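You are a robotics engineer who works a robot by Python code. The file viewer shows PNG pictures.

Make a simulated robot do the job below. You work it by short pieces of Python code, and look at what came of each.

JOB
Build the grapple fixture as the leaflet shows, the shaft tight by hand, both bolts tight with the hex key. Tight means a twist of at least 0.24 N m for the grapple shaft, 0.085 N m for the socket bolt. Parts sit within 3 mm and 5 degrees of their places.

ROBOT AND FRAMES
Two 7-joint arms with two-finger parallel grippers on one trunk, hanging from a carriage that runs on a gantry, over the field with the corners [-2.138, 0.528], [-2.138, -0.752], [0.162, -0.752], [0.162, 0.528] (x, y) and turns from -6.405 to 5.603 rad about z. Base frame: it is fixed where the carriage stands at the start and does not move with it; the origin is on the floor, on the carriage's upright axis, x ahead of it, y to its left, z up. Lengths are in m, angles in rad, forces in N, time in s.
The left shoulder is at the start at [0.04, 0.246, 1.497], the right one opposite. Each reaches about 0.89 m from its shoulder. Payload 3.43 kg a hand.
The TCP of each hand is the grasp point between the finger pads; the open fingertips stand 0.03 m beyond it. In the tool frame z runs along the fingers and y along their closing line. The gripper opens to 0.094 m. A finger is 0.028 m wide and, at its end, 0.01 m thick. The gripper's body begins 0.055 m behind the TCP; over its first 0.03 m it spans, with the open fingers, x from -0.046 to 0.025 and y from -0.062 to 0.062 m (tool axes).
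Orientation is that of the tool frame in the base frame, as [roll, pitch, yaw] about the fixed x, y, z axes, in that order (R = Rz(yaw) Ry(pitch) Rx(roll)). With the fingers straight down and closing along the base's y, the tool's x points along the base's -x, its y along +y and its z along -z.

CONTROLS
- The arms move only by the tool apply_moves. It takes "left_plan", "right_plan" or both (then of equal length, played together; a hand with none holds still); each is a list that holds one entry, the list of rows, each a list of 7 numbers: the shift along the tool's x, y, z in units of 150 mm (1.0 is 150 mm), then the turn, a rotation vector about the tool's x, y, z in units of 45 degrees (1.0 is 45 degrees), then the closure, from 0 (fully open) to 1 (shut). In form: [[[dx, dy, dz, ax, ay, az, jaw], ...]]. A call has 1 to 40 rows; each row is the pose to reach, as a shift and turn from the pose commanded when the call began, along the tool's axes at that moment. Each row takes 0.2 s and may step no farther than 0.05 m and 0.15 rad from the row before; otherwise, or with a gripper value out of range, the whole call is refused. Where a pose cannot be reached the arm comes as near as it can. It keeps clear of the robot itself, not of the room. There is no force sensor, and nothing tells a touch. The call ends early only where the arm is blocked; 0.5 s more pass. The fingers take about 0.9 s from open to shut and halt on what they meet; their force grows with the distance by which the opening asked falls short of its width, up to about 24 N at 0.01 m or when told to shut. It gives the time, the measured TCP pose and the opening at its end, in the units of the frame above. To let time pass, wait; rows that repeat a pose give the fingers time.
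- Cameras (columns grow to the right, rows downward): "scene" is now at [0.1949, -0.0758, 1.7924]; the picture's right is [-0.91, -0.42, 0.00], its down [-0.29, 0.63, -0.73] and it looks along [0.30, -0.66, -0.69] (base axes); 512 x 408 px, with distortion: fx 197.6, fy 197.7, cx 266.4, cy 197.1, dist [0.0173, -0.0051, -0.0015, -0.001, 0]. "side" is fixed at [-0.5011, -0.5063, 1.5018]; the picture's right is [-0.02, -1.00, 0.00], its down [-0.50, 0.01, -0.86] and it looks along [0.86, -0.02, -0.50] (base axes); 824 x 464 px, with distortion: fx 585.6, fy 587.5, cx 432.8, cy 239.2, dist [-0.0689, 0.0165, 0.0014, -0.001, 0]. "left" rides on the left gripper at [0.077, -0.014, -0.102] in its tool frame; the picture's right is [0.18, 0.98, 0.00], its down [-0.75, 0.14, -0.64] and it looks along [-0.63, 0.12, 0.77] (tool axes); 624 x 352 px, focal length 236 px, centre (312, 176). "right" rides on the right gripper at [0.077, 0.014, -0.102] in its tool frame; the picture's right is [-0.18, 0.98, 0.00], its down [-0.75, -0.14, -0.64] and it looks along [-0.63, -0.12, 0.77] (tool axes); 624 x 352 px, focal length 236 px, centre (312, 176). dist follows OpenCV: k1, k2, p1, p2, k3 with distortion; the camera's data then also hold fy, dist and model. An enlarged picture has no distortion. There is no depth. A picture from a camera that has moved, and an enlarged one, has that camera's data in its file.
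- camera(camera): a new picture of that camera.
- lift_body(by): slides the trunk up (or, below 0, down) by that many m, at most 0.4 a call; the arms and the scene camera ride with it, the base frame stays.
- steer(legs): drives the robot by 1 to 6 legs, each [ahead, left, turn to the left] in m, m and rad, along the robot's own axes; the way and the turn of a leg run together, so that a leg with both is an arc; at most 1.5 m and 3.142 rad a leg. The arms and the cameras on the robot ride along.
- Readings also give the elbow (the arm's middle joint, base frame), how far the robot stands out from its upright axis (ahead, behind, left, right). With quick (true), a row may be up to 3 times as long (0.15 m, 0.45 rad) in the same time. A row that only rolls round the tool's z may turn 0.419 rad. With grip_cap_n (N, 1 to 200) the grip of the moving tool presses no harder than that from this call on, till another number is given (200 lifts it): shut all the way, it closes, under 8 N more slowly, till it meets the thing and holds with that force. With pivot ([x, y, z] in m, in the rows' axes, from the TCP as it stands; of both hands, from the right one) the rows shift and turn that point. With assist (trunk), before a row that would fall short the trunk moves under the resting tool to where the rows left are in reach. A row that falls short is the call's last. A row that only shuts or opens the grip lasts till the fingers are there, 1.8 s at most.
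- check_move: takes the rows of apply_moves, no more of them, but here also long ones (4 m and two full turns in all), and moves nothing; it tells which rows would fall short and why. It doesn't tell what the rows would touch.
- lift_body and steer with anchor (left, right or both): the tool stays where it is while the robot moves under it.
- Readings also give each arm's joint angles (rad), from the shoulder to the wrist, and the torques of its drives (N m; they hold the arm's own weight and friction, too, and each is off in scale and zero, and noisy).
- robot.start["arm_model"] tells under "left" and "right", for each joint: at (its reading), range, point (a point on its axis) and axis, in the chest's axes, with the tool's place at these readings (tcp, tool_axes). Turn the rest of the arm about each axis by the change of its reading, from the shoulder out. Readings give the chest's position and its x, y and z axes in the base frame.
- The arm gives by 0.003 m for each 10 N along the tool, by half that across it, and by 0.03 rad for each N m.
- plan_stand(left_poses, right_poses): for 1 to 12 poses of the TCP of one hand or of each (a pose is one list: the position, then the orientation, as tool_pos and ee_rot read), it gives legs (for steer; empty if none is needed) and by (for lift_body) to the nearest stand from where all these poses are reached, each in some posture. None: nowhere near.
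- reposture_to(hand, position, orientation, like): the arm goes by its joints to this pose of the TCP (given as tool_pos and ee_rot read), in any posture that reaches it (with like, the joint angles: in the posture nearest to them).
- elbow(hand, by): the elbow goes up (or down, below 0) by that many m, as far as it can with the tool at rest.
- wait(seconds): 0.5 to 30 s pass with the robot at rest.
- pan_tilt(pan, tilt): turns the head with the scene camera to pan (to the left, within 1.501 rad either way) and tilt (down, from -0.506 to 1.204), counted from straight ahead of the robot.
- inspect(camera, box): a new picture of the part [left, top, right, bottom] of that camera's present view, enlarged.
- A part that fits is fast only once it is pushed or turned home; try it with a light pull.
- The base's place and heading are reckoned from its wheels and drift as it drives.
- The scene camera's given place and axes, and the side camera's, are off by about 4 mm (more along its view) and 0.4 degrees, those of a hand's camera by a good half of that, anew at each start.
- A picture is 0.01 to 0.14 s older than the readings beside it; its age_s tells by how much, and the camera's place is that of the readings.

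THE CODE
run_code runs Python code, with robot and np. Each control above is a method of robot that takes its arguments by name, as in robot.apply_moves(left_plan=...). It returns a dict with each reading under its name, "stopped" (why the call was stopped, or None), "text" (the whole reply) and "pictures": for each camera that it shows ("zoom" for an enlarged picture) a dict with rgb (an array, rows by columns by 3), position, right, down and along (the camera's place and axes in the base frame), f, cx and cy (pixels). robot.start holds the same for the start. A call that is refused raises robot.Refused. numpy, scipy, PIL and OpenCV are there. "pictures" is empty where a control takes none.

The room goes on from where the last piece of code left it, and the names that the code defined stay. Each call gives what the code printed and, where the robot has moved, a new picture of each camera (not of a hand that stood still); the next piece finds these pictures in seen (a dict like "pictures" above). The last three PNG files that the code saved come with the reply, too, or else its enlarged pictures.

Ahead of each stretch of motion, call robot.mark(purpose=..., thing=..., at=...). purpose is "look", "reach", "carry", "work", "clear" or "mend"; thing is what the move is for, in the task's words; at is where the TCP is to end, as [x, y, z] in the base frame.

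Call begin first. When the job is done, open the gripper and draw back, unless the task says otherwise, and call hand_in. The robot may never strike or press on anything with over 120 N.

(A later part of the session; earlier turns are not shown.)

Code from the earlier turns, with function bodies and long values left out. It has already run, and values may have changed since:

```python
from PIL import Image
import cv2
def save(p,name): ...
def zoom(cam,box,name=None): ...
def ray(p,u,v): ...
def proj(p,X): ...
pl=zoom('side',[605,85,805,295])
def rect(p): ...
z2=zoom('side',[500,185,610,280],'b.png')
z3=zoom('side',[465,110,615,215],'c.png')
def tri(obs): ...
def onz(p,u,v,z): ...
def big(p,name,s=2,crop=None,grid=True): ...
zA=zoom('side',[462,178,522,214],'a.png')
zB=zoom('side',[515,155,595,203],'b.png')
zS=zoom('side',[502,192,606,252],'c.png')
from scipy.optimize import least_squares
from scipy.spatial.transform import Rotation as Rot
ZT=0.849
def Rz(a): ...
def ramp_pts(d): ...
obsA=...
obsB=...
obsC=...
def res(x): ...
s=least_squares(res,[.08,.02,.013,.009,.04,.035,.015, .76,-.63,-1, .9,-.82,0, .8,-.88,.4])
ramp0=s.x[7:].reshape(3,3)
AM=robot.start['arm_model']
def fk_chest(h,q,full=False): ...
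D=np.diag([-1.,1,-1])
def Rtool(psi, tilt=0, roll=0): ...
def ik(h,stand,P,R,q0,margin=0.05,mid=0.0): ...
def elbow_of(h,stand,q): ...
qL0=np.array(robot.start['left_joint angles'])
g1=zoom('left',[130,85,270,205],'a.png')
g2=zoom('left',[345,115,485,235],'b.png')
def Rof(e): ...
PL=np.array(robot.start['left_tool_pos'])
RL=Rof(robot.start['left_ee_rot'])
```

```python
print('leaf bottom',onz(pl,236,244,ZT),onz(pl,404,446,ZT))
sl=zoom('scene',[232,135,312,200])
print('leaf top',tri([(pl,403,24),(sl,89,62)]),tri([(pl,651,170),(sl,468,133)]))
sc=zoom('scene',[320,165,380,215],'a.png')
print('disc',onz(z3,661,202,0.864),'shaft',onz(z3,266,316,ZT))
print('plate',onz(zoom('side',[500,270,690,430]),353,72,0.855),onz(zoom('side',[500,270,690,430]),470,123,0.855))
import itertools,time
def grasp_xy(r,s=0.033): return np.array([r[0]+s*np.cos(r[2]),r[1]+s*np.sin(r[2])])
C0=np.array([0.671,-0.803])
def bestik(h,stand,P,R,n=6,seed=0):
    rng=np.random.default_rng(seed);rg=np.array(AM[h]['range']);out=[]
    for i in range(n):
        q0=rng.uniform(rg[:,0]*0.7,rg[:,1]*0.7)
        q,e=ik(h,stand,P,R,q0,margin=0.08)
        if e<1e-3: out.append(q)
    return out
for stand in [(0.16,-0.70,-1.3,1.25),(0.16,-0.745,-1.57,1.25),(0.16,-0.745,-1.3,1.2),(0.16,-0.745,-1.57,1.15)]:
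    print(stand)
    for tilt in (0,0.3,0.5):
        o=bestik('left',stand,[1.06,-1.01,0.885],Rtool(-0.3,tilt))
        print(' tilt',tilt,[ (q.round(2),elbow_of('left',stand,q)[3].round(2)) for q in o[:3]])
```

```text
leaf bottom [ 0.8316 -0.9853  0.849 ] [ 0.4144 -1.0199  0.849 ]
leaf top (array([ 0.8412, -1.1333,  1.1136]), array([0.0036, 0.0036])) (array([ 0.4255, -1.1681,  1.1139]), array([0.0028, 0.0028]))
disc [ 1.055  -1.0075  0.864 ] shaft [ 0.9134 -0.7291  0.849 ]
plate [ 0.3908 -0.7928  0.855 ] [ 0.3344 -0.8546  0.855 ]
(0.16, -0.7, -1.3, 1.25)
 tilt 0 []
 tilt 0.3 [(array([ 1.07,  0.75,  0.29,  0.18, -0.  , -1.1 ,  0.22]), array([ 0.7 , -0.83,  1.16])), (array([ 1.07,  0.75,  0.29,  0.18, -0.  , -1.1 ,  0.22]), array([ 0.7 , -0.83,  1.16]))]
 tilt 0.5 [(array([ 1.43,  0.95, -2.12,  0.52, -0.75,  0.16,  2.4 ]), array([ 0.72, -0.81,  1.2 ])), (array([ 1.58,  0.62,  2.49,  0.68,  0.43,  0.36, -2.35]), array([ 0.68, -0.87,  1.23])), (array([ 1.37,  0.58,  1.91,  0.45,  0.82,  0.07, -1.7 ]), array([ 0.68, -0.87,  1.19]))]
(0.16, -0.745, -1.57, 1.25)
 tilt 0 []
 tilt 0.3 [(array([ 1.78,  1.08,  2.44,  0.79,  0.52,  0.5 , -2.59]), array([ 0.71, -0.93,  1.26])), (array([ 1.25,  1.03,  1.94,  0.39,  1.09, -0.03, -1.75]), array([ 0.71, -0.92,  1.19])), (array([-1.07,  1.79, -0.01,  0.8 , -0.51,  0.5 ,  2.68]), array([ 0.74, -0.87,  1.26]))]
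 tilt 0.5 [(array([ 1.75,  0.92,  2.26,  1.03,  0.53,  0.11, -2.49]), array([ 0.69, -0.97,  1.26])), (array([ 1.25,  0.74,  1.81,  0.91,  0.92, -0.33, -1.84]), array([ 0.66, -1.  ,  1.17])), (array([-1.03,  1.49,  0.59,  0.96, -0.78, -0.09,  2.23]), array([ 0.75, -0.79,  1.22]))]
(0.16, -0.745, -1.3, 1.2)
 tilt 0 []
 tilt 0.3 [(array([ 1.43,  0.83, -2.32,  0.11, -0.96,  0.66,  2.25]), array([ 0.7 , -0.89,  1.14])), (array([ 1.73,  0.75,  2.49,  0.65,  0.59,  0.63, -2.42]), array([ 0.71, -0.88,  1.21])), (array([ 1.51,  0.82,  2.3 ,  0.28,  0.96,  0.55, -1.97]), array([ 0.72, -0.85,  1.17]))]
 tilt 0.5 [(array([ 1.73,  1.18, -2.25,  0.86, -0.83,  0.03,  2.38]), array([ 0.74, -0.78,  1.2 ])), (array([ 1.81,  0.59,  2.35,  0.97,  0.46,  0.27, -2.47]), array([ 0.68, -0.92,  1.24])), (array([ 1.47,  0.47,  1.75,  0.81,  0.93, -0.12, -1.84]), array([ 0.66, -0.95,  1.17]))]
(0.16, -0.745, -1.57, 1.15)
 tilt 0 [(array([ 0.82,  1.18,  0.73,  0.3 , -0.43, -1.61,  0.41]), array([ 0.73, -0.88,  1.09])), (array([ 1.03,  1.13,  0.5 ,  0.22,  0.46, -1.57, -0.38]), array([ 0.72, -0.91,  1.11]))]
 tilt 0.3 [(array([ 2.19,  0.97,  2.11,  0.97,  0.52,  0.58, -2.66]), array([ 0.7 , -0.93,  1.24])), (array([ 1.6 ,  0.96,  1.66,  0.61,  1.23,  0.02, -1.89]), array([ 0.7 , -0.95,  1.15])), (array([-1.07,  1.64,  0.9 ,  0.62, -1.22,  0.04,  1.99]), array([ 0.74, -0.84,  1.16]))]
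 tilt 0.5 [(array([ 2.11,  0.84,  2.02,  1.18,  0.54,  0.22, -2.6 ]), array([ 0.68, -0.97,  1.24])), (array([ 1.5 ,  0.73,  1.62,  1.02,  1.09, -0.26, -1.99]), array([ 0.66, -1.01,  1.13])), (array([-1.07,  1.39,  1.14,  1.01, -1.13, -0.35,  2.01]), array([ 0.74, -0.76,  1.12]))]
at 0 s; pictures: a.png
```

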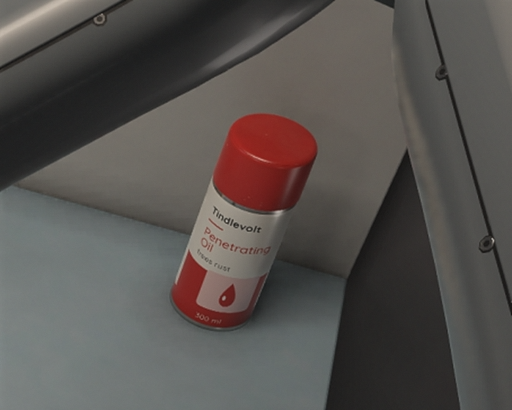

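```python
print('can',onz(sc,215,300,ZT),'table corner',onz(sc,345,278,ZT),onz(sc,325,408,ZT))
def family(h,stand,P,R,n=40):
    o=bestik(h,stand,P,R,n)
    rg=np.array(AM[h]['range'])
    o.sort(key=lambda q:-np.minimum(q-rg[:,0],rg[:,1]-q).min())
    return o
stand=(0.16,-0.745,-1.3,1.42)
poses={'A':([*grasp_xy(ramp0[0]),.891],Rtool(-1.045)),
'slotA':([*(C0+0.05*np.array([np.cos(-2.094),np.sin(-2.094)])),.908],Rtool(-2.094)),
'B':([*grasp_xy(ramp0[1]),.891],Rtool(0)),
'C':([*grasp_xy(ramp0[2]),.891],Rtool(0.236)),
'slotC':([*(C0+0.05*np.array([np.cos(2.094),np.sin(2.094)])),.908],Rtool(2.094)),
'shaft':([.915,-.73,1.04],Rtool(0)),
'stud':([*C0,1.09],Rtool(0))}
for k,(P,R) in poses.items():
    print(k)
    for q in family('left',stand,P,R,24)[:6]: print('   ',q.round(2),elbow_of('left',stand,q)[3].round(2))
```

```text
can [ 0.1105 -1.1602  0.849 ] table corner [ 0.0158 -1.2327  0.849 ] [ 0.0147 -1.0741  0.849 ]
A
    [ 0.14  1.72 -1.56  1.72 -0.15  0.    1.83] [ 0.73 -0.62  1.44]
    [ 0.04 -0.05  1.58  1.71 -0.4  -1.66 -0.93] [ 0.43 -0.73  1.08]
    [-0.09  0.03  1.21  1.65  0.94 -1.69 -1.88] [ 0.44 -0.69  1.08]
    [-0.92  0.65  0.78  1.59 -1.23 -0.51  1.04] [ 0.57 -0.48  1.25]
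    [-0.85  0.59  0.84  1.57 -1.3  -0.58  0.99] [ 0.56 -0.48  1.23]
    [-0.12  0.11  1.11  1.57  1.31 -1.74 -2.16] [ 0.46 -0.67  1.09]
slotA
    [ 0.95  1.49 -1.86  2.01 -0.72 -0.39  1.13] [ 0.74 -0.67  1.38]
    [ 1.04  1.49 -1.96  2.01 -0.71 -0.39  1.13] [ 0.74 -0.67  1.38]
    [ 1.17  1.48 -2.11  2.01 -0.7  -0.38  1.14] [ 0.74 -0.67  1.38]
    [-0.59  1.24 -0.08  1.98 -1.02 -0.51  0.95] [ 0.71 -0.6   1.31]
    [-0.59  1.23 -0.06  1.98 -1.04 -0.52  0.95] [ 0.7  -0.6   1.31]
    [-0.35  0.01  0.39  1.98  1.05 -1.74 -2.2 ] [ 0.4  -0.63  1.09]
B
    [ 0.17  0.43  1.12  1.06 -0.53 -1.51  0.67] [ 0.59 -0.73  1.13]
    [ 0.18  0.4   1.11  1.09 -0.3  -1.53  0.46] [ 0.58 -0.74  1.13]
    [ 0.2   0.38  1.06  1.11  0.04 -1.54  0.15] [ 0.57 -0.75  1.12]
    [ 0.12  0.6   1.02  0.87 -1.06 -1.34  1.24] [ 0.63 -0.71  1.16]
    [ 0.12  0.61  1.    0.86 -1.08 -1.33  1.27] [ 0.63 -0.7   1.16]
    [ 1.09  0.62  2.14  0.84  1.12 -0.11 -1.82] [ 0.68 -0.87  1.29]
C
    [ 0.05  0.07  1.01  1.56 -0.1  -1.65  0.63] [ 0.47 -0.74  1.09]
    [ 0.04  0.08  0.94  1.56  0.17 -1.65  0.42] [ 0.47 -0.74  1.09]
    [ 0.06  0.07  1.04  1.55 -0.24 -1.65  0.74] [ 0.47 -0.74  1.09]
    [ 0.04  0.09  0.91  1.55  0.28 -1.65  0.34] [ 0.47 -0.73  1.09]
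    [ 1.02  0.15  1.86  1.39  1.27 -0.5  -1.57] [ 0.56 -0.96  1.24]
    [-0.33  0.93  0.27  1.37 -1.31 -0.56  2.64] [ 0.67 -0.61  1.23]
slotC
    [-0.29  1.67 -0.92  2.09 -0.39 -0.39 -1.1 ] [ 0.74 -0.65  1.42]
    [ 1.2   0.04  2.26  2.04  1.12 -0.63 -0.25] [ 0.53 -1.    1.28]
    [ 1.24  1.69 -2.33  2.09 -0.53 -0.42 -1.18] [ 0.73 -0.6   1.41]
    [-0.94  0.77  0.47  2.03 -1.19 -0.66 -1.53] [ 0.6  -0.49  1.26]
    [-0.9   0.71  0.5   2.03 -1.26 -0.7  -1.57] [ 0.58 -0.49  1.24]
    [-0.43 -0.07  0.57  2.03  1.27 -1.75  1.57] [ 0.37 -0.61  1.1 ]
shaft
    [ 1.79  0.75  2.04  1.46  0.96  0.22 -2.51] [ 0.71 -0.87  1.46]
    [ 1.1   1.84 -1.67  1.45 -1.03  0.19  2.52] [ 0.72 -0.57  1.45]
    [ 1.28  1.85 -1.78  1.43 -1.09  0.14  2.48] [ 0.71 -0.57  1.43]
    [ 2.22  0.9   2.16  1.54  0.46  0.41 -2.83] [ 0.72 -0.8   1.52]
    [ 1.4   0.64  1.85  1.36  1.37 -0.1  -2.28] [ 0.69 -0.9   1.37]
    [ 1.39  0.64  1.85  1.35  1.38 -0.11 -2.27] [ 0.69 -0.9   1.37]
stud
    [ 1.94  0.13  2.06  2.39  0.94 -0.1  -2.66] [ 0.56 -1.    1.53]
    [ 2.85  0.76  2.32  2.41 -0.23 -0.04 -2.87] [ 0.67 -0.74  1.63]
    [-0.34  2.42 -0.82  2.41 -0.18 -0.04 -2.86] [ 0.67 -0.75  1.64]
    [ 1.58 -0.02  1.83  2.37  1.38 -0.18 -2.6 ] [ 0.52 -1.04  1.42]
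    [ 1.58 -0.02  1.83  2.37  1.38 -0.18 -2.6 ] [ 0.52 -1.04  1.41]
    [ 1.58 -0.02  1.83  2.37  1.38 -0.18 -2.6 ] [ 0.52 -1.04  1.41]
at 0 s; pictures: none, as the robot has not moved
```

```python
from scipy.ndimage import gaussian_filter1d
ST={'r':robot.start}
def meas(h,r=None):
    r=r or ST['r'];return np.array(r[h+'_tool_pos']),Rof(r[h+'_ee_rot'])
def eul(R,near=0):
    a=Rot.from_matrix(R@D).as_euler('ZYX');psi=a[0]+2*np.pi*np.round((near-a[0])/(2*np.pi))
    return np.array([psi,-a[1],a[2]])
CMD={}
for h in('left','right'):
    P,R=meas(h);CMD[h]=np.r_[P,eul(R),0.094]
def cR(c): return Rtool(c[3],c[4],c[5])
def traj(c0,wps,sig=0.6):
    # wps: (pose7, m per row, rad per row)
    T=[0];C=[np.array(c0,float)]
    for w in wps:
        c=np.array(w[0],float);v=w[1] if len(w)>1 else 0.045;om=w[2] if len(w)>2 else 0.13
        ang=np.linalg.norm(c[3:6]-C[-1][3:6])
        T.append(T[-1]+max(np.linalg.norm(c[:3]-C[-1][:3])/v,ang/om,abs(c[6]-C[-1][6])/0.03,0.3));C.append(c)
    C=np.array(C);pad=2*sig
    n=int(np.ceil(T[-1]+2*pad-0.5));n=max(n,1)
    tt=np.arange(-5,T[-1]+5,0.05)
    X=np.stack([np.interp(tt,T,C[:,i]) for i in range(7)],1)
    if sig>0: X=gaussian_filter1d(X,sig/0.05,axis=0,mode='nearest')
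    ts=np.linspace(-pad,T[-1]+pad,n+1)[1:]
    Y=np.stack([np.interp(ts,tt,X[:,i]) for i in range(7)],1);Y[-1]=C[-1]
    return Y
def torows(c0,Y):
    R0=cR(c0);rows=[]
    for c in Y:
        d=R0.T@(c[:3]-c0[:3])/0.15;rv=Rot.from_matrix(R0.T@cR(c)).as_rotvec()/(np.pi/4)
        rows.append([*map(float,d),*map(float,rv),float(np.clip(1-c[6]/0.094,0,1))])
    return rows
def report(r,hs):
    for h in hs:
        P,R=meas(h,r)
        print(h,'P',P,'eul',eul(R,CMD[h][3]),'err mm',((P-CMD[h][:3])*1000).round(1),'gap',r[h+'_finger_gap'])
        print('   q',r[h+'_joint angles'],'tq',r[h+'_joint torques'],'elbow',r[h+'_elbow'])
    print('   t',r['time_s'],'chest',r['chest position'],'stopped',r['stopped'])
def play(Ys,quiet=False,**kw):
    n=max(len(Y) for Y in Ys.values());args={}
    for h,Y in Ys.items():
        Y=np.r_[Y,np.repeat(Y[-1:],n-len(Y),0)];args[h+'_plan']=[torows(CMD[h],Y)]
    r=robot.apply_moves(**args,**kw);ST['r']=r
    for h,Y in Ys.items(): CMD[h]=np.array(Y[-1])
    if not quiet or r['stopped']: report(r,Ys.keys())
    if r['stopped']: print(r['text'])
    return r
def go(h,*wps,sig=0.6,quiet=False,**kw):
    return play({h:traj(CMD[h],wps,sig)},quiet,**kw)
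def check(h,Y):
    r=robot.check_move(**{h+'_plan':[torows(CMD[h],Y)]});print(r['text']);return r
def resync(r,hs=('left','right')):
    ST['r']=r
    for h in hs:
        P,R=meas(h,r);CMD[h][:6]=np.r_[P,eul(R,CMD[h][3])]
YL=traj(CMD['left'],[([0.46,0.36,1.16,0.15,0,0,0.07],),([0.11,0.60,1.14,0.255,0,0,0.055],)],sig=1.2)
YR=traj(CMD['right'],[([0.17,-0.45,1.22,0,0,0,0.094],0.02)],sig=1.2)
print(len(YL),len(YR));check('left',YL);check('right',YR)
print(robot.plan_stand(left_poses=[[1.05,-1.0,0.885,*Rot.from_matrix(Rtool(-0.3,0.35)).as_euler('xyz')]])['text'])
```

```text
23 14
left hand would fall short: row 2, 3, 4, 5, 6, 7, 8, 9, 10, 11, 12, 13, 14, 15, 16, 17, 18, 19, 20, 21, 22, 23 (row 2: joint 6 at its end (1 is at the shoulder); short by 0.009 m and 0.0 rad; another posture of the arm reaches the last pose; with assist the robot looks for a place from which the rows are in reach)
right hand would fall short: row 10, 11, 12, 13, 14 (row 10: joint 4 at its end (1 is at the shoulder); short by 0.004 m and 0.0 rad; the last pose is in reach with the trunk moved by 0.05 m; with assist the robot looks for a place from which the rows are in reach)
legs: [[0.162, -0.7484, 0.0], [0.0, 0.0, -1.571]]
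by: -0.4
at 0 s; pictures: scene, side
```

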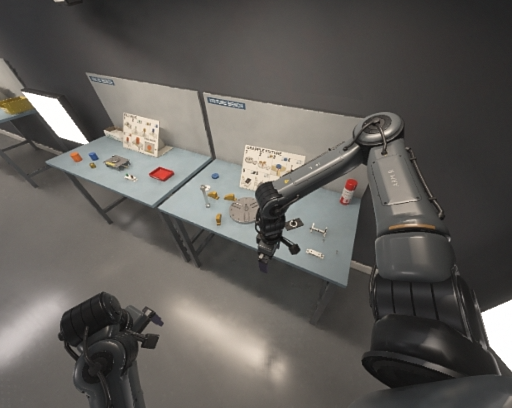

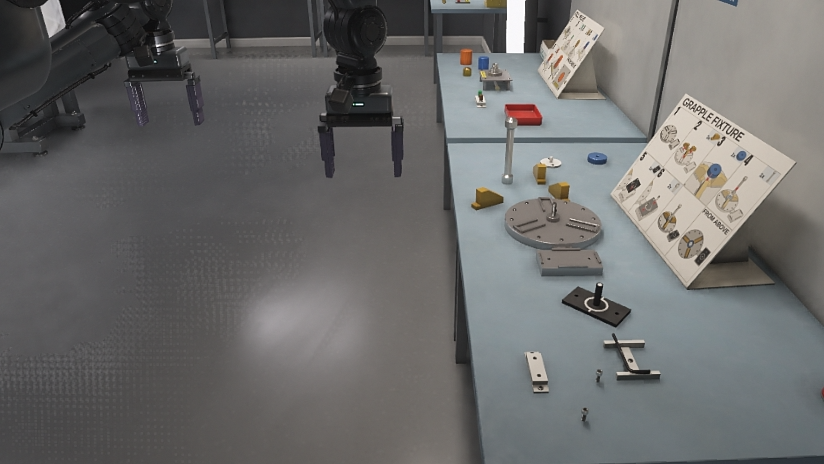

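```python
YL=traj(CMD['left'],[([0.53,0.10,1.11,0.05,0,0,0.08],),([0.42,0.44,1.08,0.15,0,0,0.07],),([0.09,0.62,1.06,0.255,0,0,0.055],)],sig=1.2)
YR=traj(CMD['right'],[([0.19,-0.50,1.16,0,0,0,0.094],0.012)],sig=1.2)
print(len(YL),len(YR));print(robot.check_move(left_plan=[torows(CMD['left'],YL)])['text']);print(robot.check_move(right_plan=[torows(CMD['right'],YR)])['text'])
```

```text
25 19
left hand would fall short: row 8, 9, 10, 11, 12, 13, 14, 15, 16, 17, 18, 19, 20, 21, 22, 23, 24, 25 (row 8: the arm would meet the robot's body; short by 0.021 m and 0.0 rad; another posture of the arm reaches the last pose; with assist the robot looks for a place from which the rows are in reach)
every row is in reach
at 0 s; pictures: scene, side
```

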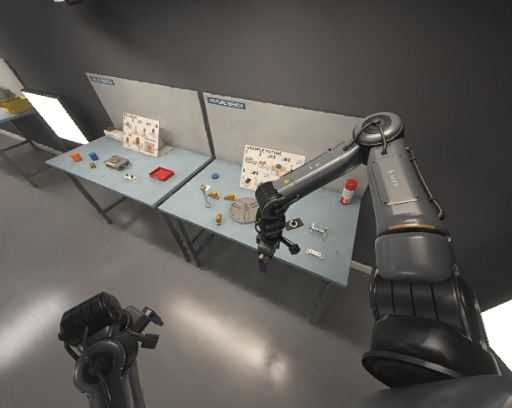

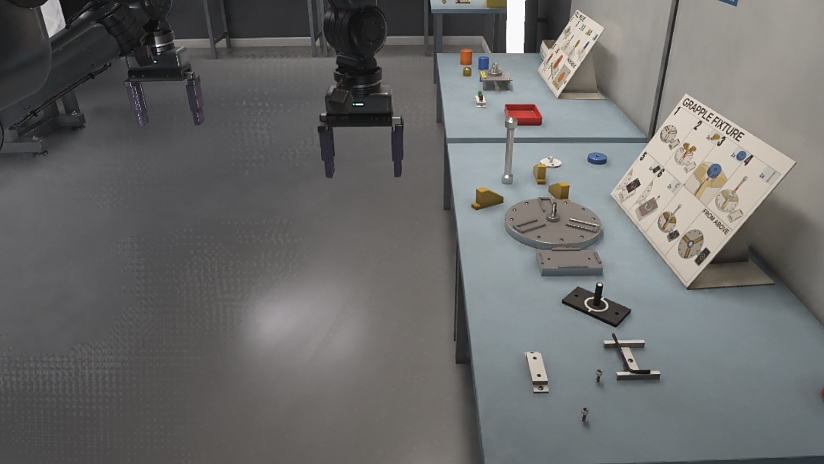

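```python
def simpath(h,stand,q,Y,show=True,margin=0.03):
    qs=[];worst=0
    for c in Y:
        q,e=ik(h,stand,c[:3],cR(c),q,margin=margin);qs.append(q);worst=max(worst,e)
    return np.array(qs),worst
pi=np.pi
def slotxy(a,r=0.0525): return C0+r*np.array([np.cos(a),np.sin(a)])
gA,gB,gC=[grasp_xy(r,0.036) for r in ramp0]
seq=[('A',[*gA,.891,pi-1.045,0,0,.05]),('up',[*gA,.97,pi-1.045,0,0,.05]),('slotA',[*slotxy(-2.094),.908,pi-2.094,0,0,.05]),
('C',[*gC,.891,pi+.236,0,0,.05]),('slotC',[*slotxy(2.094),.908,pi+2.094,0,0,.05]),('B',[*gB,.891,pi,0,0,.05]),('slotB',[*slotxy(0),.908,pi,0,0,.05])]
c0=np.array([*gA,1.06,pi-1.045,0,0,.05])
stand=(0.16,-0.745,-1.3,1.4986)
for qs in ([-0.6,1.2,-0.1,1.9,-1.0,-0.5,-1.5],[-0.3,1.5,-0.8,1.9,-.5,-.3,-1.4],[0.14,1.72,-1.56,1.72,-0.15,0,-1.3],[0.5,1.5,-1.9,1.9,-0.3,0,-1.3]):
    q,e=ik('left',stand,c0[:3],cR(c0),qs);print('start',q.round(2),e)
    pp=np.array([fk_chest('left',qL0+(q-qL0)*t)[0] for t in np.linspace(0,1,21)])
    d=pp[-1]-pp[0];d/=np.linalg.norm(d);print('  dev',np.linalg.norm(np.cross(pp-pp[0],d),axis=1).max(),pp[:,2].min()-pp[-1,2],pp[10])
    c=c0
    for n,w in seq:
        Q,e=simpath('left',stand,q,traj(c,[(w,)]));q=Q[-1];c=np.array(w)
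        print('   ',n,q.round(2),round(e,4),elbow_of('left',stand,q)[3].round(2))
```

```text
start [-1.1   0.71  1.    1.81 -1.42 -0.4  -1.87] 4.622195987126047e-07
  dev 0.24664545806248134 -0.1820212314013907 [ 0.335   0.3821 -0.62  ]
    A [-0.8   0.69  0.54  1.36 -0.99 -0.46 -2.24] 0.0001 [ 0.59 -0.5   1.3 ]
    up [-0.96  0.7   0.75  1.6  -1.18 -0.46 -2.06] 0.0001 [ 0.58 -0.47  1.34]
    slotA [-0.49  0.83  0.01  1.72 -1.06 -0.72 -2.61] 0.0001 [ 0.63 -0.57  1.28]
    C [-0.13  0.55  0.58  1.09 -1.13 -0.98 -1.14] 0.0 [ 0.59 -0.66  1.22]
    slotC [-0.27 -0.25  1.15  1.8  -0.96 -1.39  0.05] 0.0 [ 0.33 -0.66  1.17]
    B [ 0.26  0.82  0.4   0.32 -0.87 -0.76 -1.86] 0.0002 [ 0.68 -0.73  1.29]
    slotB [-0.46  0.49  0.55  1.52 -1.25 -0.9  -1.03] 0.0002 [ 0.55 -0.57  1.23]
start [-0.45  2.04 -1.2   1.93  0.11  0.06 -1.15] 1.2482872222748087e-05
  dev 0.25252155105585977 -0.14075613716443702 [ 0.4386  0.3855 -0.5708]
    A [-0.45  1.47 -0.93  1.47 -0.19  0.01 -1.38] 0.0002 [ 0.73 -0.62  1.44]
    up [-0.53  1.75 -1.01  1.72 -0.02  0.01 -1.22] 0.0002 [ 0.74 -0.66  1.52]
    slotA [-0.17  1.22 -0.67  1.76 -0.77 -0.48 -2.29] 0.0001 [ 0.71 -0.64  1.36]
    C [-0.15  1.   -0.2   1.14 -1.   -0.36 -0.55] 0.0002 [ 0.68 -0.64  1.31]
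    slotC [-0.76  0.53  0.41  1.79 -1.06 -0.8   1.2 ] 0.0 [ 0.53 -0.5   1.27]
    B [ 0.58  0.93 -1.21  0.24 -0.9   0.31 -0.96] 0.0001 [ 0.69 -0.78  1.31]
    slotB [-0.51  1.24 -0.3   1.62 -0.75 -0.33 -0.41] 0.0001 [ 0.7  -0.6   1.38]
start [ 0.16  1.98 -1.52  1.93 -0.2   0.05 -1.31] 0.00019718813372921395
  dev 0.2513730512012785 -0.10628136541050981 [ 0.5295  0.3237 -0.5089]
    A [ 0.13  1.49 -1.58  1.47 -0.12  0.02 -1.32] 0.0001 [ 0.73 -0.64  1.44]
    up [ 0.15  1.72 -1.56  1.72 -0.16  0.   -1.31] 0.0001 [ 0.73 -0.62  1.52]
    slotA [ 0.35  1.31 -1.34  1.77 -0.63 -0.41 -2.15] 0.0 [ 0.73 -0.68  1.39]
    C [ 0.25  1.24 -1.04  1.21 -0.74 -0.07 -0.2 ] 0.0002 [ 0.72 -0.68  1.37]
    slotC [-0.26  1.42 -0.93  1.86 -0.4  -0.41  1.9 ] 0.0002 [ 0.73 -0.63  1.42]
    B [ 0.56  1.   -1.32  0.41 -0.82  0.34 -0.8 ] 0.0002 [ 0.7  -0.76  1.33]
    slotB [ 0.02  1.4  -1.04  1.64 -0.56 -0.23 -0.23] 0.0002 [ 0.73 -0.65  1.41]
start [ 0.6   1.99 -1.77  1.92 -0.41  0.02 -1.41] 1.6408742347167154e-06
  dev 0.26190230873064635 -0.06920670104632676 [ 0.5816  0.3083 -0.4549]
    A [ 0.54  1.48 -2.03  1.47 -0.08  0.02 -1.28] 0.0001 [ 0.74 -0.65  1.44]
    up [ 0.62  1.73 -1.95  1.71 -0.24 -0.01 -1.38] 0.0001 [ 0.73 -0.6   1.51]
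    slotA [ 0.74  1.31 -1.81  1.78 -0.55 -0.37 -2.08] 0.0 [ 0.74 -0.7   1.41]
    C [ 0.58  1.27 -1.54  1.24 -0.61  0.02 -0.06] 0.0002 [ 0.73 -0.7   1.39]
    slotC [ 0.23  1.45 -1.48  1.86 -0.35 -0.39  1.95] 0.0001 [ 0.73 -0.65  1.43]
    B [ 0.66  1.07 -1.7   0.59 -0.61  0.45 -0.49] 0.0001 [ 0.71 -0.75  1.35]
    slotB [ 0.5   1.42 -1.6   1.65 -0.49 -0.2  -0.16] 0.0002 [ 0.74 -0.67  1.43]
at 0 s; pictures: none, as the robot has not moved
```

```python
def e_of(R): return [float(a) for a in Rot.from_matrix(R).as_euler('xyz')]
Pc=Rz(1.3)@(np.array([*gA,1.07])-[0.16,-0.745,0]);print(Pc)
robot.mark(purpose="reach",thing="first ramp",at=[float(gA[0]),float(gA[1]),1.07])
try:
    r=robot.reposture_to(hand='left',position=[float(a) for a in Pc],orientation=e_of(Rtool(pi-1.045+1.3)),like=[0.4,1.98,-1.65,1.93,-0.3,0.03,-1.36])
    print(r['text']);CMD['left'][:6]=[*Pc,pi-1.045+1.3,0,0];ST['r']=r
    YL=traj(CMD['left'],[([*CMD['left'][:6],0.055],)])
    YR=traj(CMD['right'],[([0.19,-0.50,1.16,0,0,0,0.094],0.03)],sig=0.8)
    play({'left':YL,'right':YR})
except robot.Refused as e: print(e)
```

```text
[0.0823 0.6183 1.07  ]
time_s: 5.3
left_tool_pos: [0.0818, 0.619, 1.0695]
left_ee_rot: [3.138, -0.001, 0.252]
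left_finger_gap: 0.094
left_joint angles: [0.326, 2.014, -1.606, 1.951, -0.295, 0.058, -1.353]
left_joint torques: [-0.54, 16.99, 3.07, -1.6, -0.04, 0.02, 0.1]
left_elbow: [-0.001, 0.5636, 1.607]
right_tool_pos: [0.3362, -0.4148, 1.162]
right_ee_rot: [-3.14, -0.001, 3.141]
right_finger_gap: 0.094
right_joint angles: [-0.658, 1.913, 0.234, 2.171, -1.051, -0.019, 2.32]
right_joint torques: [8.49, 12.96, 6.39, 0.38, 0.02, 0.26, -0.12]
right_elbow: [0.1423, -0.564, 1.5734]
trunk travel left (down, up): [-0.65, 0.131]
robot x, y, heading: [0.0027, -0.0, -0.005]
stands out: [0.393, 0.094, 0.683, 0.645]
chest position: [0.0009, -0.0006, 1.4954]
chest axes: [[1.0, 0.0, 0.0], [0.0, 1.0, 0.0], [0.0, 0.0, 1.0]]
head pan, tilt: [-1.138, 0.759]
left P [0.0824 0.6178 1.0697] eul [ 3.3936 -0.001   0.0036] err mm [ 0.1 -0.5 -0.3] gap 0.0547
   q [0.326, 2.007, -1.607, 1.948, -0.293, 0.054, -1.351] tq [0.12, 17.67, 2.54, -0.61, -0.06, 0.04, 0.07] elbow [0.0033, 0.5659, 1.6049]
right P [ 0.1907 -0.5012  1.1604] eul [-0.0006 -0.001  -0.0016] err mm [ 0.7 -1.2  0.4] gap 0.094
   q [0.141, 2.147, -0.997, 2.332, -0.606, -0.037, 1.965] tq [3.66, 18.15, 4.23, 0.22, -0.09, 0.3, -0.14] elbow [0.0333, -0.5463, 1.66]
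   t 7.7 chest [-0.0005, -0.0004, 1.498] stopped None
at 8 s; pictures: scene, right, left, side
```

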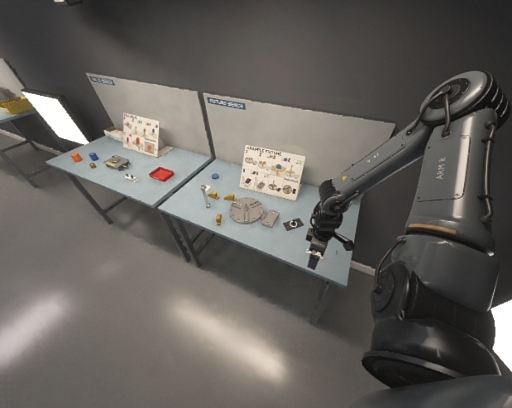

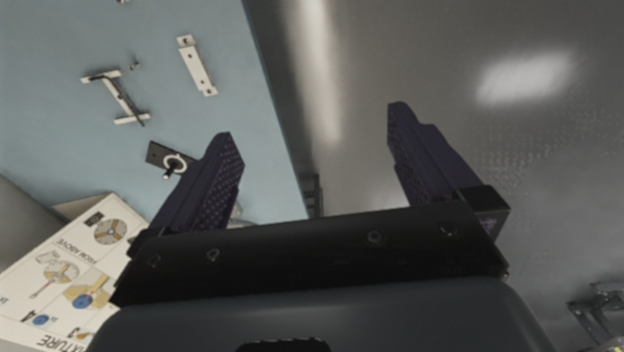

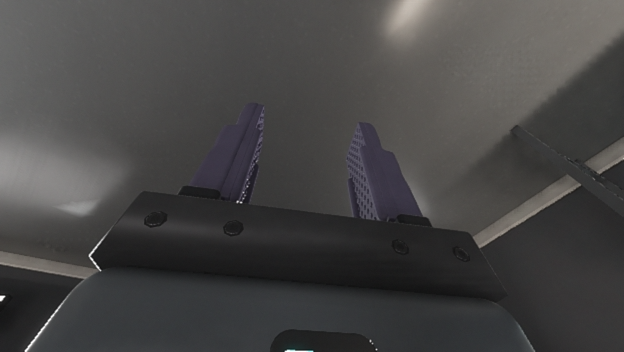

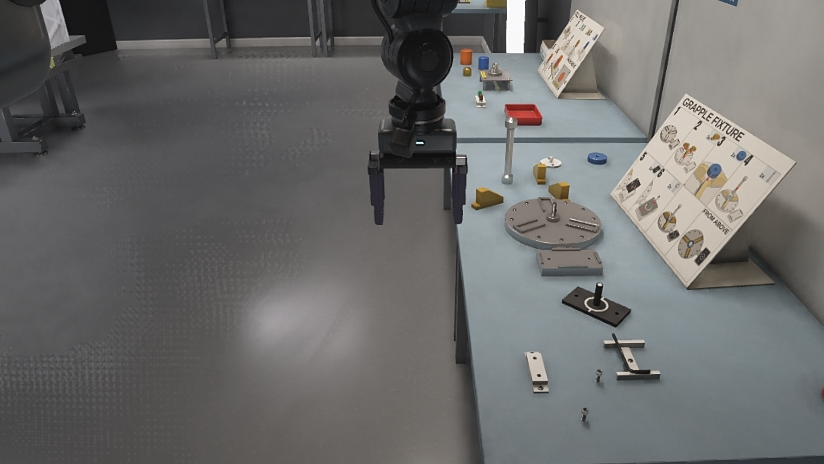

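```python
s3=zoom('scene',[225,188,310,240])
robot.mark(purpose="reach",thing="first ramp",at=[float(gA[0]),float(gA[1]),1.07])
r=robot.steer(legs=[[0.4275,-0.349,-1.3],[0.2468,-0.027,0]])
print(r['text'])
CMD['left'][3]-=1.3;CMD['right'][3]-=1.3
resync(r);print(CMD)
```

```text
time_s: 14.7
left_tool_pos: [0.6896, -0.0161, 1.0685]
left_ee_rot: [3.14, 0.0, -0.634]
left_finger_gap: 0.0547
left_joint angles: [0.326, 2.007, -1.607, 1.948, -0.293, 0.054, -1.351]
left_joint torques: [-0.1, 17.57, 2.58, -1.08, -0.07, 0.0, 0.07]
left_elbow: [0.5981, 0.0135, 1.6069]
right_tool_pos: [-0.1088, -0.8074, 1.1613]
right_ee_rot: [3.141, 0.0, 2.258]
right_finger_gap: 0.094
right_joint angles: [0.141, 2.147, -0.995, 2.332, -0.607, -0.037, 1.965]
right_joint torques: [3.75, 17.52, 4.03, 0.27, 0.01, 0.23, -0.1]
right_elbow: [-0.2396, -0.7139, 1.6608]
trunk travel left (down, up): [-0.651, 0.13]
robot x, y, heading: [0.156, -0.3437, -0.886]
stands out: [0.251, 0.094, 0.674, 0.617]
chest position: [0.1573, -0.344, 1.4991]
chest axes: [[0.6335, -0.7737, 0.0], [0.7737, 0.6335, 0.0], [0.0, 0.0, 1.0]]
head pan, tilt: [-1.138, 0.759]
stopped in leg 1: the robot was blocked (the scanner: something stands in the base's way); the commanded pose is now the measured one
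{'left': array([ 0.6896, -0.0161,  1.0685,  2.5076, -0.    ,  0.0016,  0.055 ]), 'right': array([-0.1088, -0.8074,  1.1613, -0.8836,  0.    ,  0.0006,  0.094 ])}
at 15 s; pictures: scene, right, left, side, 044_zoom.png
```

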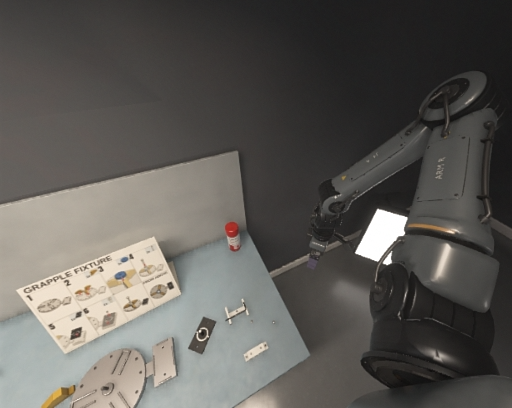

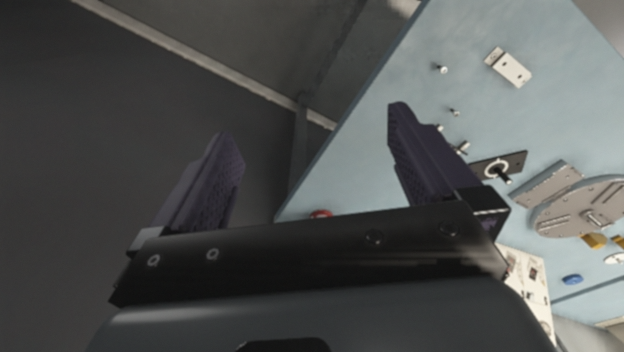

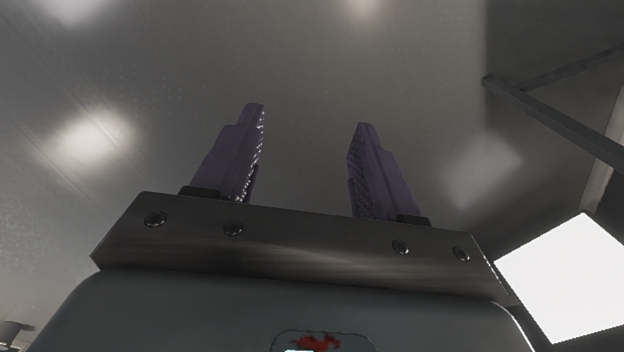

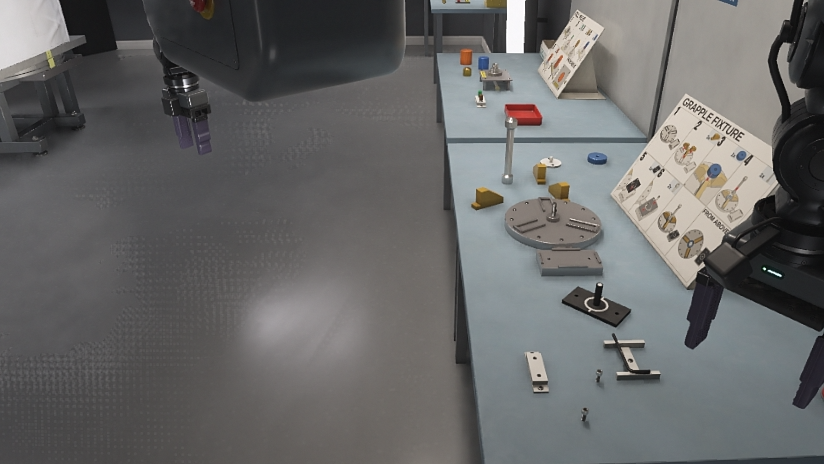

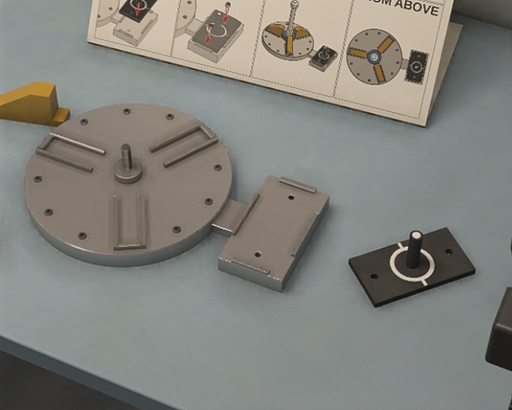

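```python
def pose6(P,R): return [*map(float,P),*e_of(R)]
def show_stand(**kw):
    r=robot.plan_stand(**kw);print(r['text'].replace('\n',' | '))
    if r.get('legs'):
        x,y,th=ST['r']['robot x, y, heading']
        for a,l,t in r['legs']:
            k=np.sinc(t/2/np.pi);d=Rz(th+t/2)@[a*k,l*k,0];x+=d[0];y+=d[1];th+=t
        print('    ->',round(x,3),round(y,3),round(th,3))
show_stand(left_poses=[pose6([*gA,.891],Rtool(pi-1.045))])
show_stand(left_poses=[pose6([*gB,.891],Rtool(pi))])
show_stand(left_poses=[pose6([1.05,-1.0,.885],Rtool(pi-0.3,-0.35))])
show_stand(left_poses=[pose6([1.05,-1.0,.885],Rtool(pi-0.3,0))])
show_stand(right_poses=[pose6([1.05,-1.0,.885],Rtool(pi-0.3,-0.35))])
p=zoom('side',[130,0,450,180],'a.png')
```

```text
legs: [[-0.0266, 0.0264, 0.0], [0.0, 0.0, -0.262]] | by: -0.4
    -> 0.16 -0.306 -1.148
legs: [[0.3156, -0.2537, 0.0], [0.0, 0.0, -0.262]] | by: -0.3
    -> 0.159 -0.749 -1.148
legs: [[0.3156, -0.2537, 0.0], [0.0, 0.0, -0.524]] | by: -0.4
    -> 0.159 -0.749 -1.41
legs: None | by: None
legs: None | by: None
at 15 s; pictures: scene, side, a.png
```

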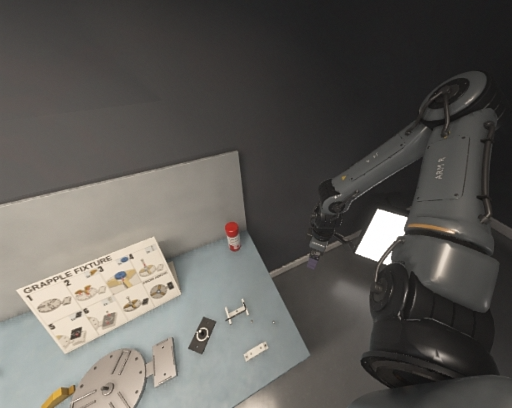

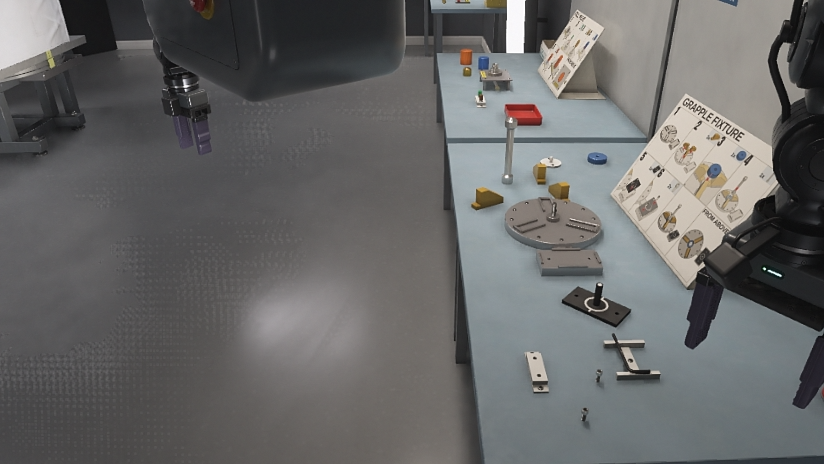

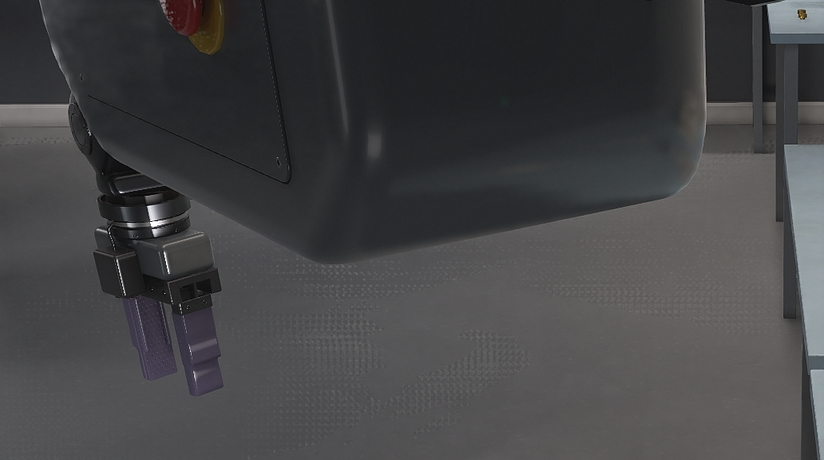

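```python
def legs_to(*goals):
    x,y,th=ST['r']['robot x, y, heading'];L=[]
    for gx,gy,gt in goals:
        t=gt-th;d=Rz(-(th+t/2))@[gx-x,gy-y,0]/np.sinc(t/2/np.pi)
        L.append([float(d[0]),float(d[1]),float(t)]);x,y,th=gx,gy,gt
    return L
L=legs_to((0.11,-0.55,-1.3),(0.152,-0.742,-1.3));print(L)
robot.mark(purpose="reach",thing="first ramp",at=[float(gA[0]),float(gA[1]),1.07])
r=robot.steer(legs=L)
print(r['text'])
resync(r);print(CMD)
```

```text
[[0.16320771763792913, -0.13668408691264314, -0.41400000000000003], [0.19623812240233365, -0.010890331308398688, 0.0]]
time_s: 16.8
left_tool_pos: [0.6901, -0.0175, 1.0701]
left_ee_rot: [3.14, 0.0, -0.636]
left_finger_gap: 0.0547
left_joint angles: [0.326, 2.007, -1.607, 1.948, -0.293, 0.054, -1.351]
left_joint torques: [-0.17, 17.54, 3.14, -1.89, 0.14, 0.15, 0.05]
left_elbow: [0.5987, 0.012, 1.6079]
right_tool_pos: [-0.1088, -0.8087, 1.1596]
right_ee_rot: [3.141, 0.0, 2.256]
right_finger_gap: 0.094
right_joint angles: [0.141, 2.147, -0.995, 2.332, -0.607, -0.037, 1.965]
right_joint torques: [3.71, 17.54, 4.02, 0.26, -0.01, 0.27, -0.11]
right_elbow: [-0.2417, -0.7146, 1.6621]
trunk travel left (down, up): [-0.651, 0.13]
robot x, y, heading: [0.1561, -0.3449, -0.887]
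stands out: [0.251, 0.094, 0.674, 0.617]
chest position: [0.1574, -0.3452, 1.4986]
chest axes: [[0.6322, -0.7748, 0.0], [0.7748, 0.6322, 0.0], [0.0, 0.0, 1.0]]
head pan, tilt: [-1.138, 0.759]
stopped in leg 1: the robot was blocked (the scanner: something stands in the base's way); the commanded pose is now the measured one
{'left': array([ 0.6901, -0.0175,  1.0701,  2.5056, -0.    ,  0.0016,  0.055 ]), 'right': array([-0.1088, -0.8087,  1.1596, -0.8856, -0.    ,  0.0006,  0.094 ])}
at 17 s; pictures: scene, side
```

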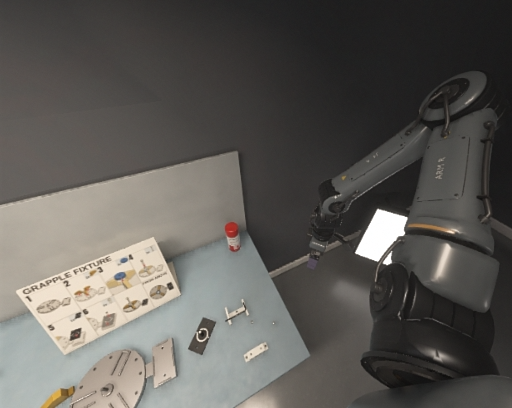

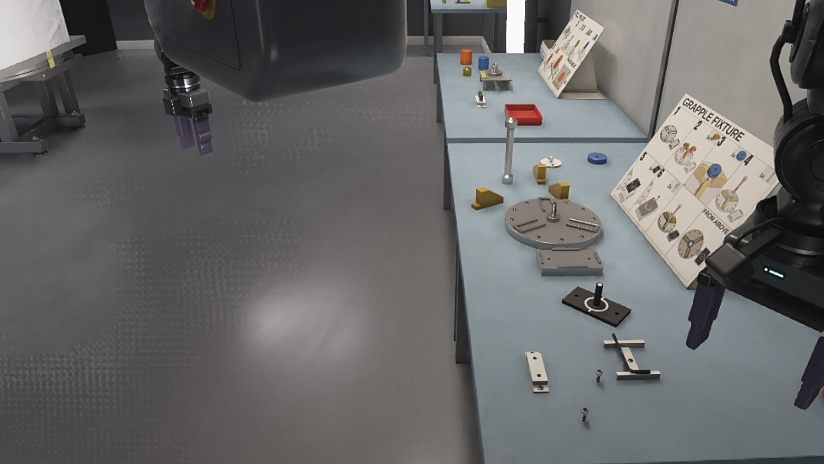

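```python
robot.mark(purpose="look",thing="the carriage's way",at=[float(a) for a in CMD['left'][:3]])
r=robot.pan_tilt(pan=-0.3,tilt=-0.5);ST['r']=r
p=robot.camera(camera='scene')['pictures']['scene']
im=np.clip(255*(p['rgb']/255.)**0.6,0,255).astype(np.uint8)
Image.fromarray(cv2.resize(im,None,fx=2,fy=2,interpolation=cv2.INTER_CUBIC)).save('a.png')
print({k:v for k,v in p.items() if k!='rgb'})
```

```text
{'position': array([ 0.2849, -0.5322,  1.9039]), 'right': array([-0.9271, -0.3748,  0.    ]), 'down': array([ 0.1793, -0.4436, -0.8781]), 'along': array([ 0.3291, -0.8141,  0.4784]), 'f': 197.6, 'cx': 266.4, 'cy': 197.1, 'fy': 197.7, 'dist': array([ 0.0173, -0.0051, -0.0015, -0.001 ,  0.    ]), 'model': 'radial', 'age_s': 0.102}
at 19 s; pictures: scene, side, a.png
```

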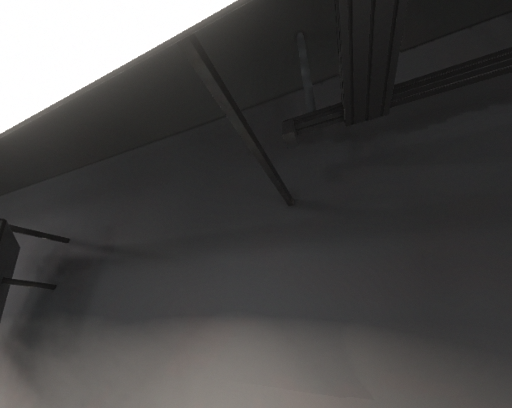

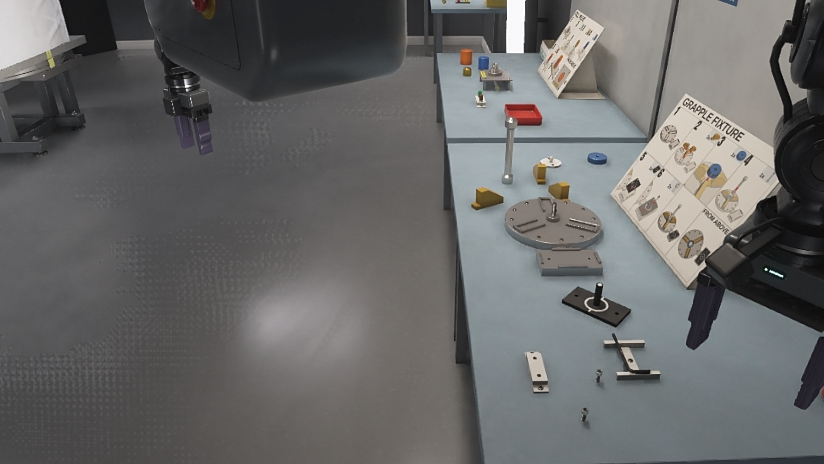

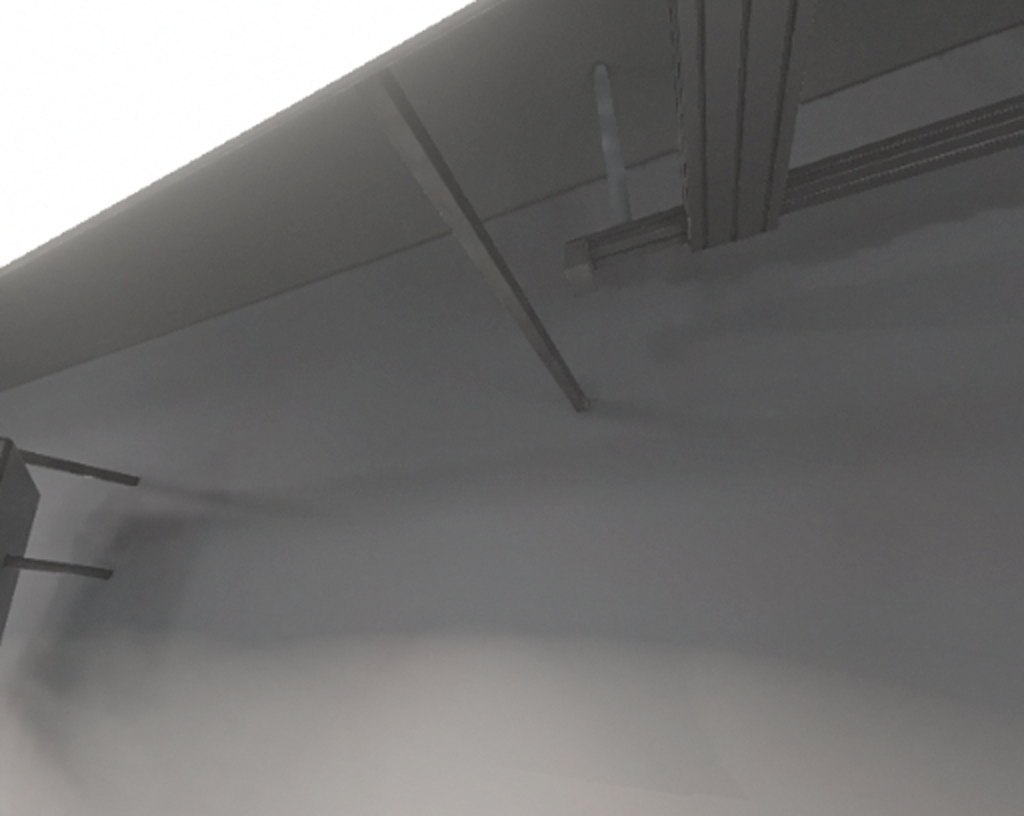

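```python
import time
def get_stand(**kw):
    r=robot.plan_stand(**kw)
    if r.get('legs') is None: return None
    x,y,th=ST['r']['robot x, y, heading']
    for a,l,t in r['legs']:
        k=np.sinc(t/2/np.pi);d=Rz(th+t/2)@[a*k,l*k,0];x+=d[0];y+=d[1];th+=t
    return round(float(x),3),round(float(y),3),round(float(th),2),r['by']
t0=time.time()
for X,Y in [(0.85,-0.7),(0.9,-0.75),(0.8,-0.85),(0.7,-0.95),(0.6,-1.05),(0.5,-1.1),(0.4,-1.15),(0.3,-1.2),(0.95,-0.6),(1.0,-0.5),(0.8,-1.0),(0.6,-1.15),(0.4,-1.3),(0.2,-1.35)]:
    print(X,Y,get_stand(left_poses=[pose6([X,Y,1.0],Rtool(pi-0.5))]),round(time.time()-t0,1))
```

```text
0.85 -0.7 (0.16, -0.33, -1.41, -0.3) 0.3
0.9 -0.75 (0.16, -0.743, -1.15, -0.1) 0.5
0.8 -0.85 (0.16, -0.743, -1.15, 0.0) 0.8
0.7 -0.95 (0.102, -0.748, -0.89, -0.1) 1.0
0.6 -1.05 (0.102, -0.748, -0.89, -0.1) 1.3
0.5 -1.1 (0.102, -0.748, -0.89, -0.1) 1.5
0.4 -1.15 (0.102, -0.748, -0.89, -0.2) 1.7
0.3 -1.2 (0.128, -0.748, -1.15, -0.1) 2.0
0.95 -0.6 (0.16, -0.743, -1.15, -0.2) 2.2
1.0 -0.5 (0.16, -0.33, -1.41, -0.3) 2.5
0.8 -1.0 (0.16, -0.743, -1.15, -0.1) 2.7
0.6 -1.15 (0.16, -0.743, -1.15, -0.1) 3.0
0.4 -1.3 (0.16, -0.748, -1.41, -0.2) 3.2
0.2 -1.35 (0.16, -0.743, -1.93, -0.1) 3.5
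at 19 s; pictures: scene, side
```

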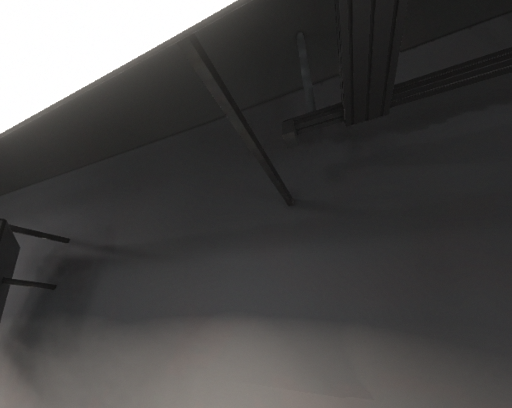

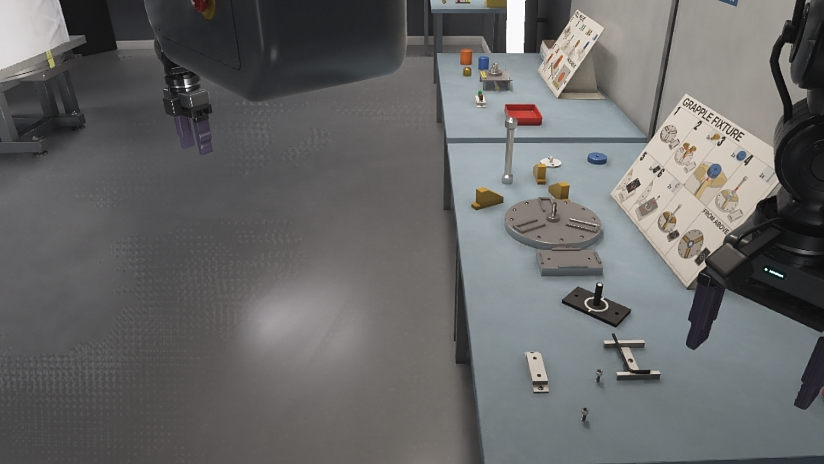

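```python
for X in (0.3,0.15,0.0,-0.15,-0.3,-0.45,-0.6,-0.8):
    for Y in (-1.05,-1.15,-1.25):
        print(X,Y,get_stand(left_poses=[pose6([X,Y,1.15],Rtool(pi-1.5))]),get_stand(right_poses=[pose6([X,Y,1.15],Rtool(pi-1.5))]))
```

```text
0.3 -1.05 (-0.04, -0.698, -0.89, 0.0) (0.16, -0.33, -0.36, 0.0)
0.3 -1.15 (0.102, -0.748, -0.89, 0.0) (0.102, -0.748, -0.89, 0.0)
0.3 -1.25 (0.16, -0.743, -1.41, 0.0) (0.102, -0.748, -0.89, 0.0)
0.15 -1.05 (-0.087, -0.64, -0.89, 0.0) (0.156, -0.345, -0.89, 0.0)
0.15 -1.15 (0.044, -0.748, -0.89, 0.0) (-0.029, -0.593, -0.89, 0.0)
0.15 -1.25 (0.085, -0.748, -1.41, 0.0) (-0.04, -0.698, -0.89, 0.0)
0.0 -1.05 (-0.04, -0.698, -0.89, 0.0) (0.156, -0.345, -0.89, 0.0)
0.0 -1.15 (-0.1, -0.748, -0.89, 0.0) (-0.018, -0.487, -0.89, 0.0)
0.0 -1.25 (-0.067, -0.748, -1.41, 0.0) (-0.029, -0.593, -0.89, 0.0)
-0.15 -1.05 (-0.162, -0.748, -0.89, 0.0) (0.156, -0.345, -0.89, 0.0)
-0.15 -1.15 (-0.246, -0.748, -0.89, 0.0) (-0.018, -0.487, -0.89, 0.0)
-0.15 -1.25 (-0.22, -0.748, -1.41, 0.0) (-0.076, -0.534, -0.89, 0.0)
-0.3 -1.05 (-0.356, -0.666, -0.89, 0.0) (-0.008, -0.382, -0.89, 0.0)
-0.3 -1.15 (-0.399, -0.748, -0.89, 0.0) (-0.018, -0.487, -0.89, 0.0)
-0.3 -1.25 (-0.367, -0.748, -1.41, 0.0) (-0.076, -0.534, -0.89, 0.0)
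-0.45 -1.05 (-0.479, -0.748, -0.89, 0.0) (-0.008, -0.382, -0.89, -0.1)
-0.45 -1.15 (-0.425, -0.748, -1.15, 0.0) (-0.018, -0.487, -0.89, -0.1)
-0.45 -1.25 (-0.516, -0.748, -1.41, 0.0) (-0.029, -0.593, -0.89, 0.0)
-0.6 -1.05 (-0.61, -0.748, -0.89, 0.0) (-0.076, -0.534, -0.89, 0.0)
-0.6 -1.15 (-0.574, -0.748, -1.15, 0.0) (-0.076, -0.534, -0.89, -0.1)
-0.6 -1.25 (-0.658, -0.748, -1.41, 0.0) (-0.04, -0.698, -0.89, 0.0)
-0.8 -1.05 (-0.811, -0.748, -0.89, 0.0) (-0.193, -0.629, -0.89, 0.0)
-0.8 -1.15 (-0.774, -0.748, -1.15, 0.0) (-0.193, -0.629, -0.89, -0.1)
-0.8 -1.25 (-0.632, -0.748, -1.93, 0.0) (-0.22, -0.748, -0.89, 0.0)
at 19 s; pictures: scene, side
```

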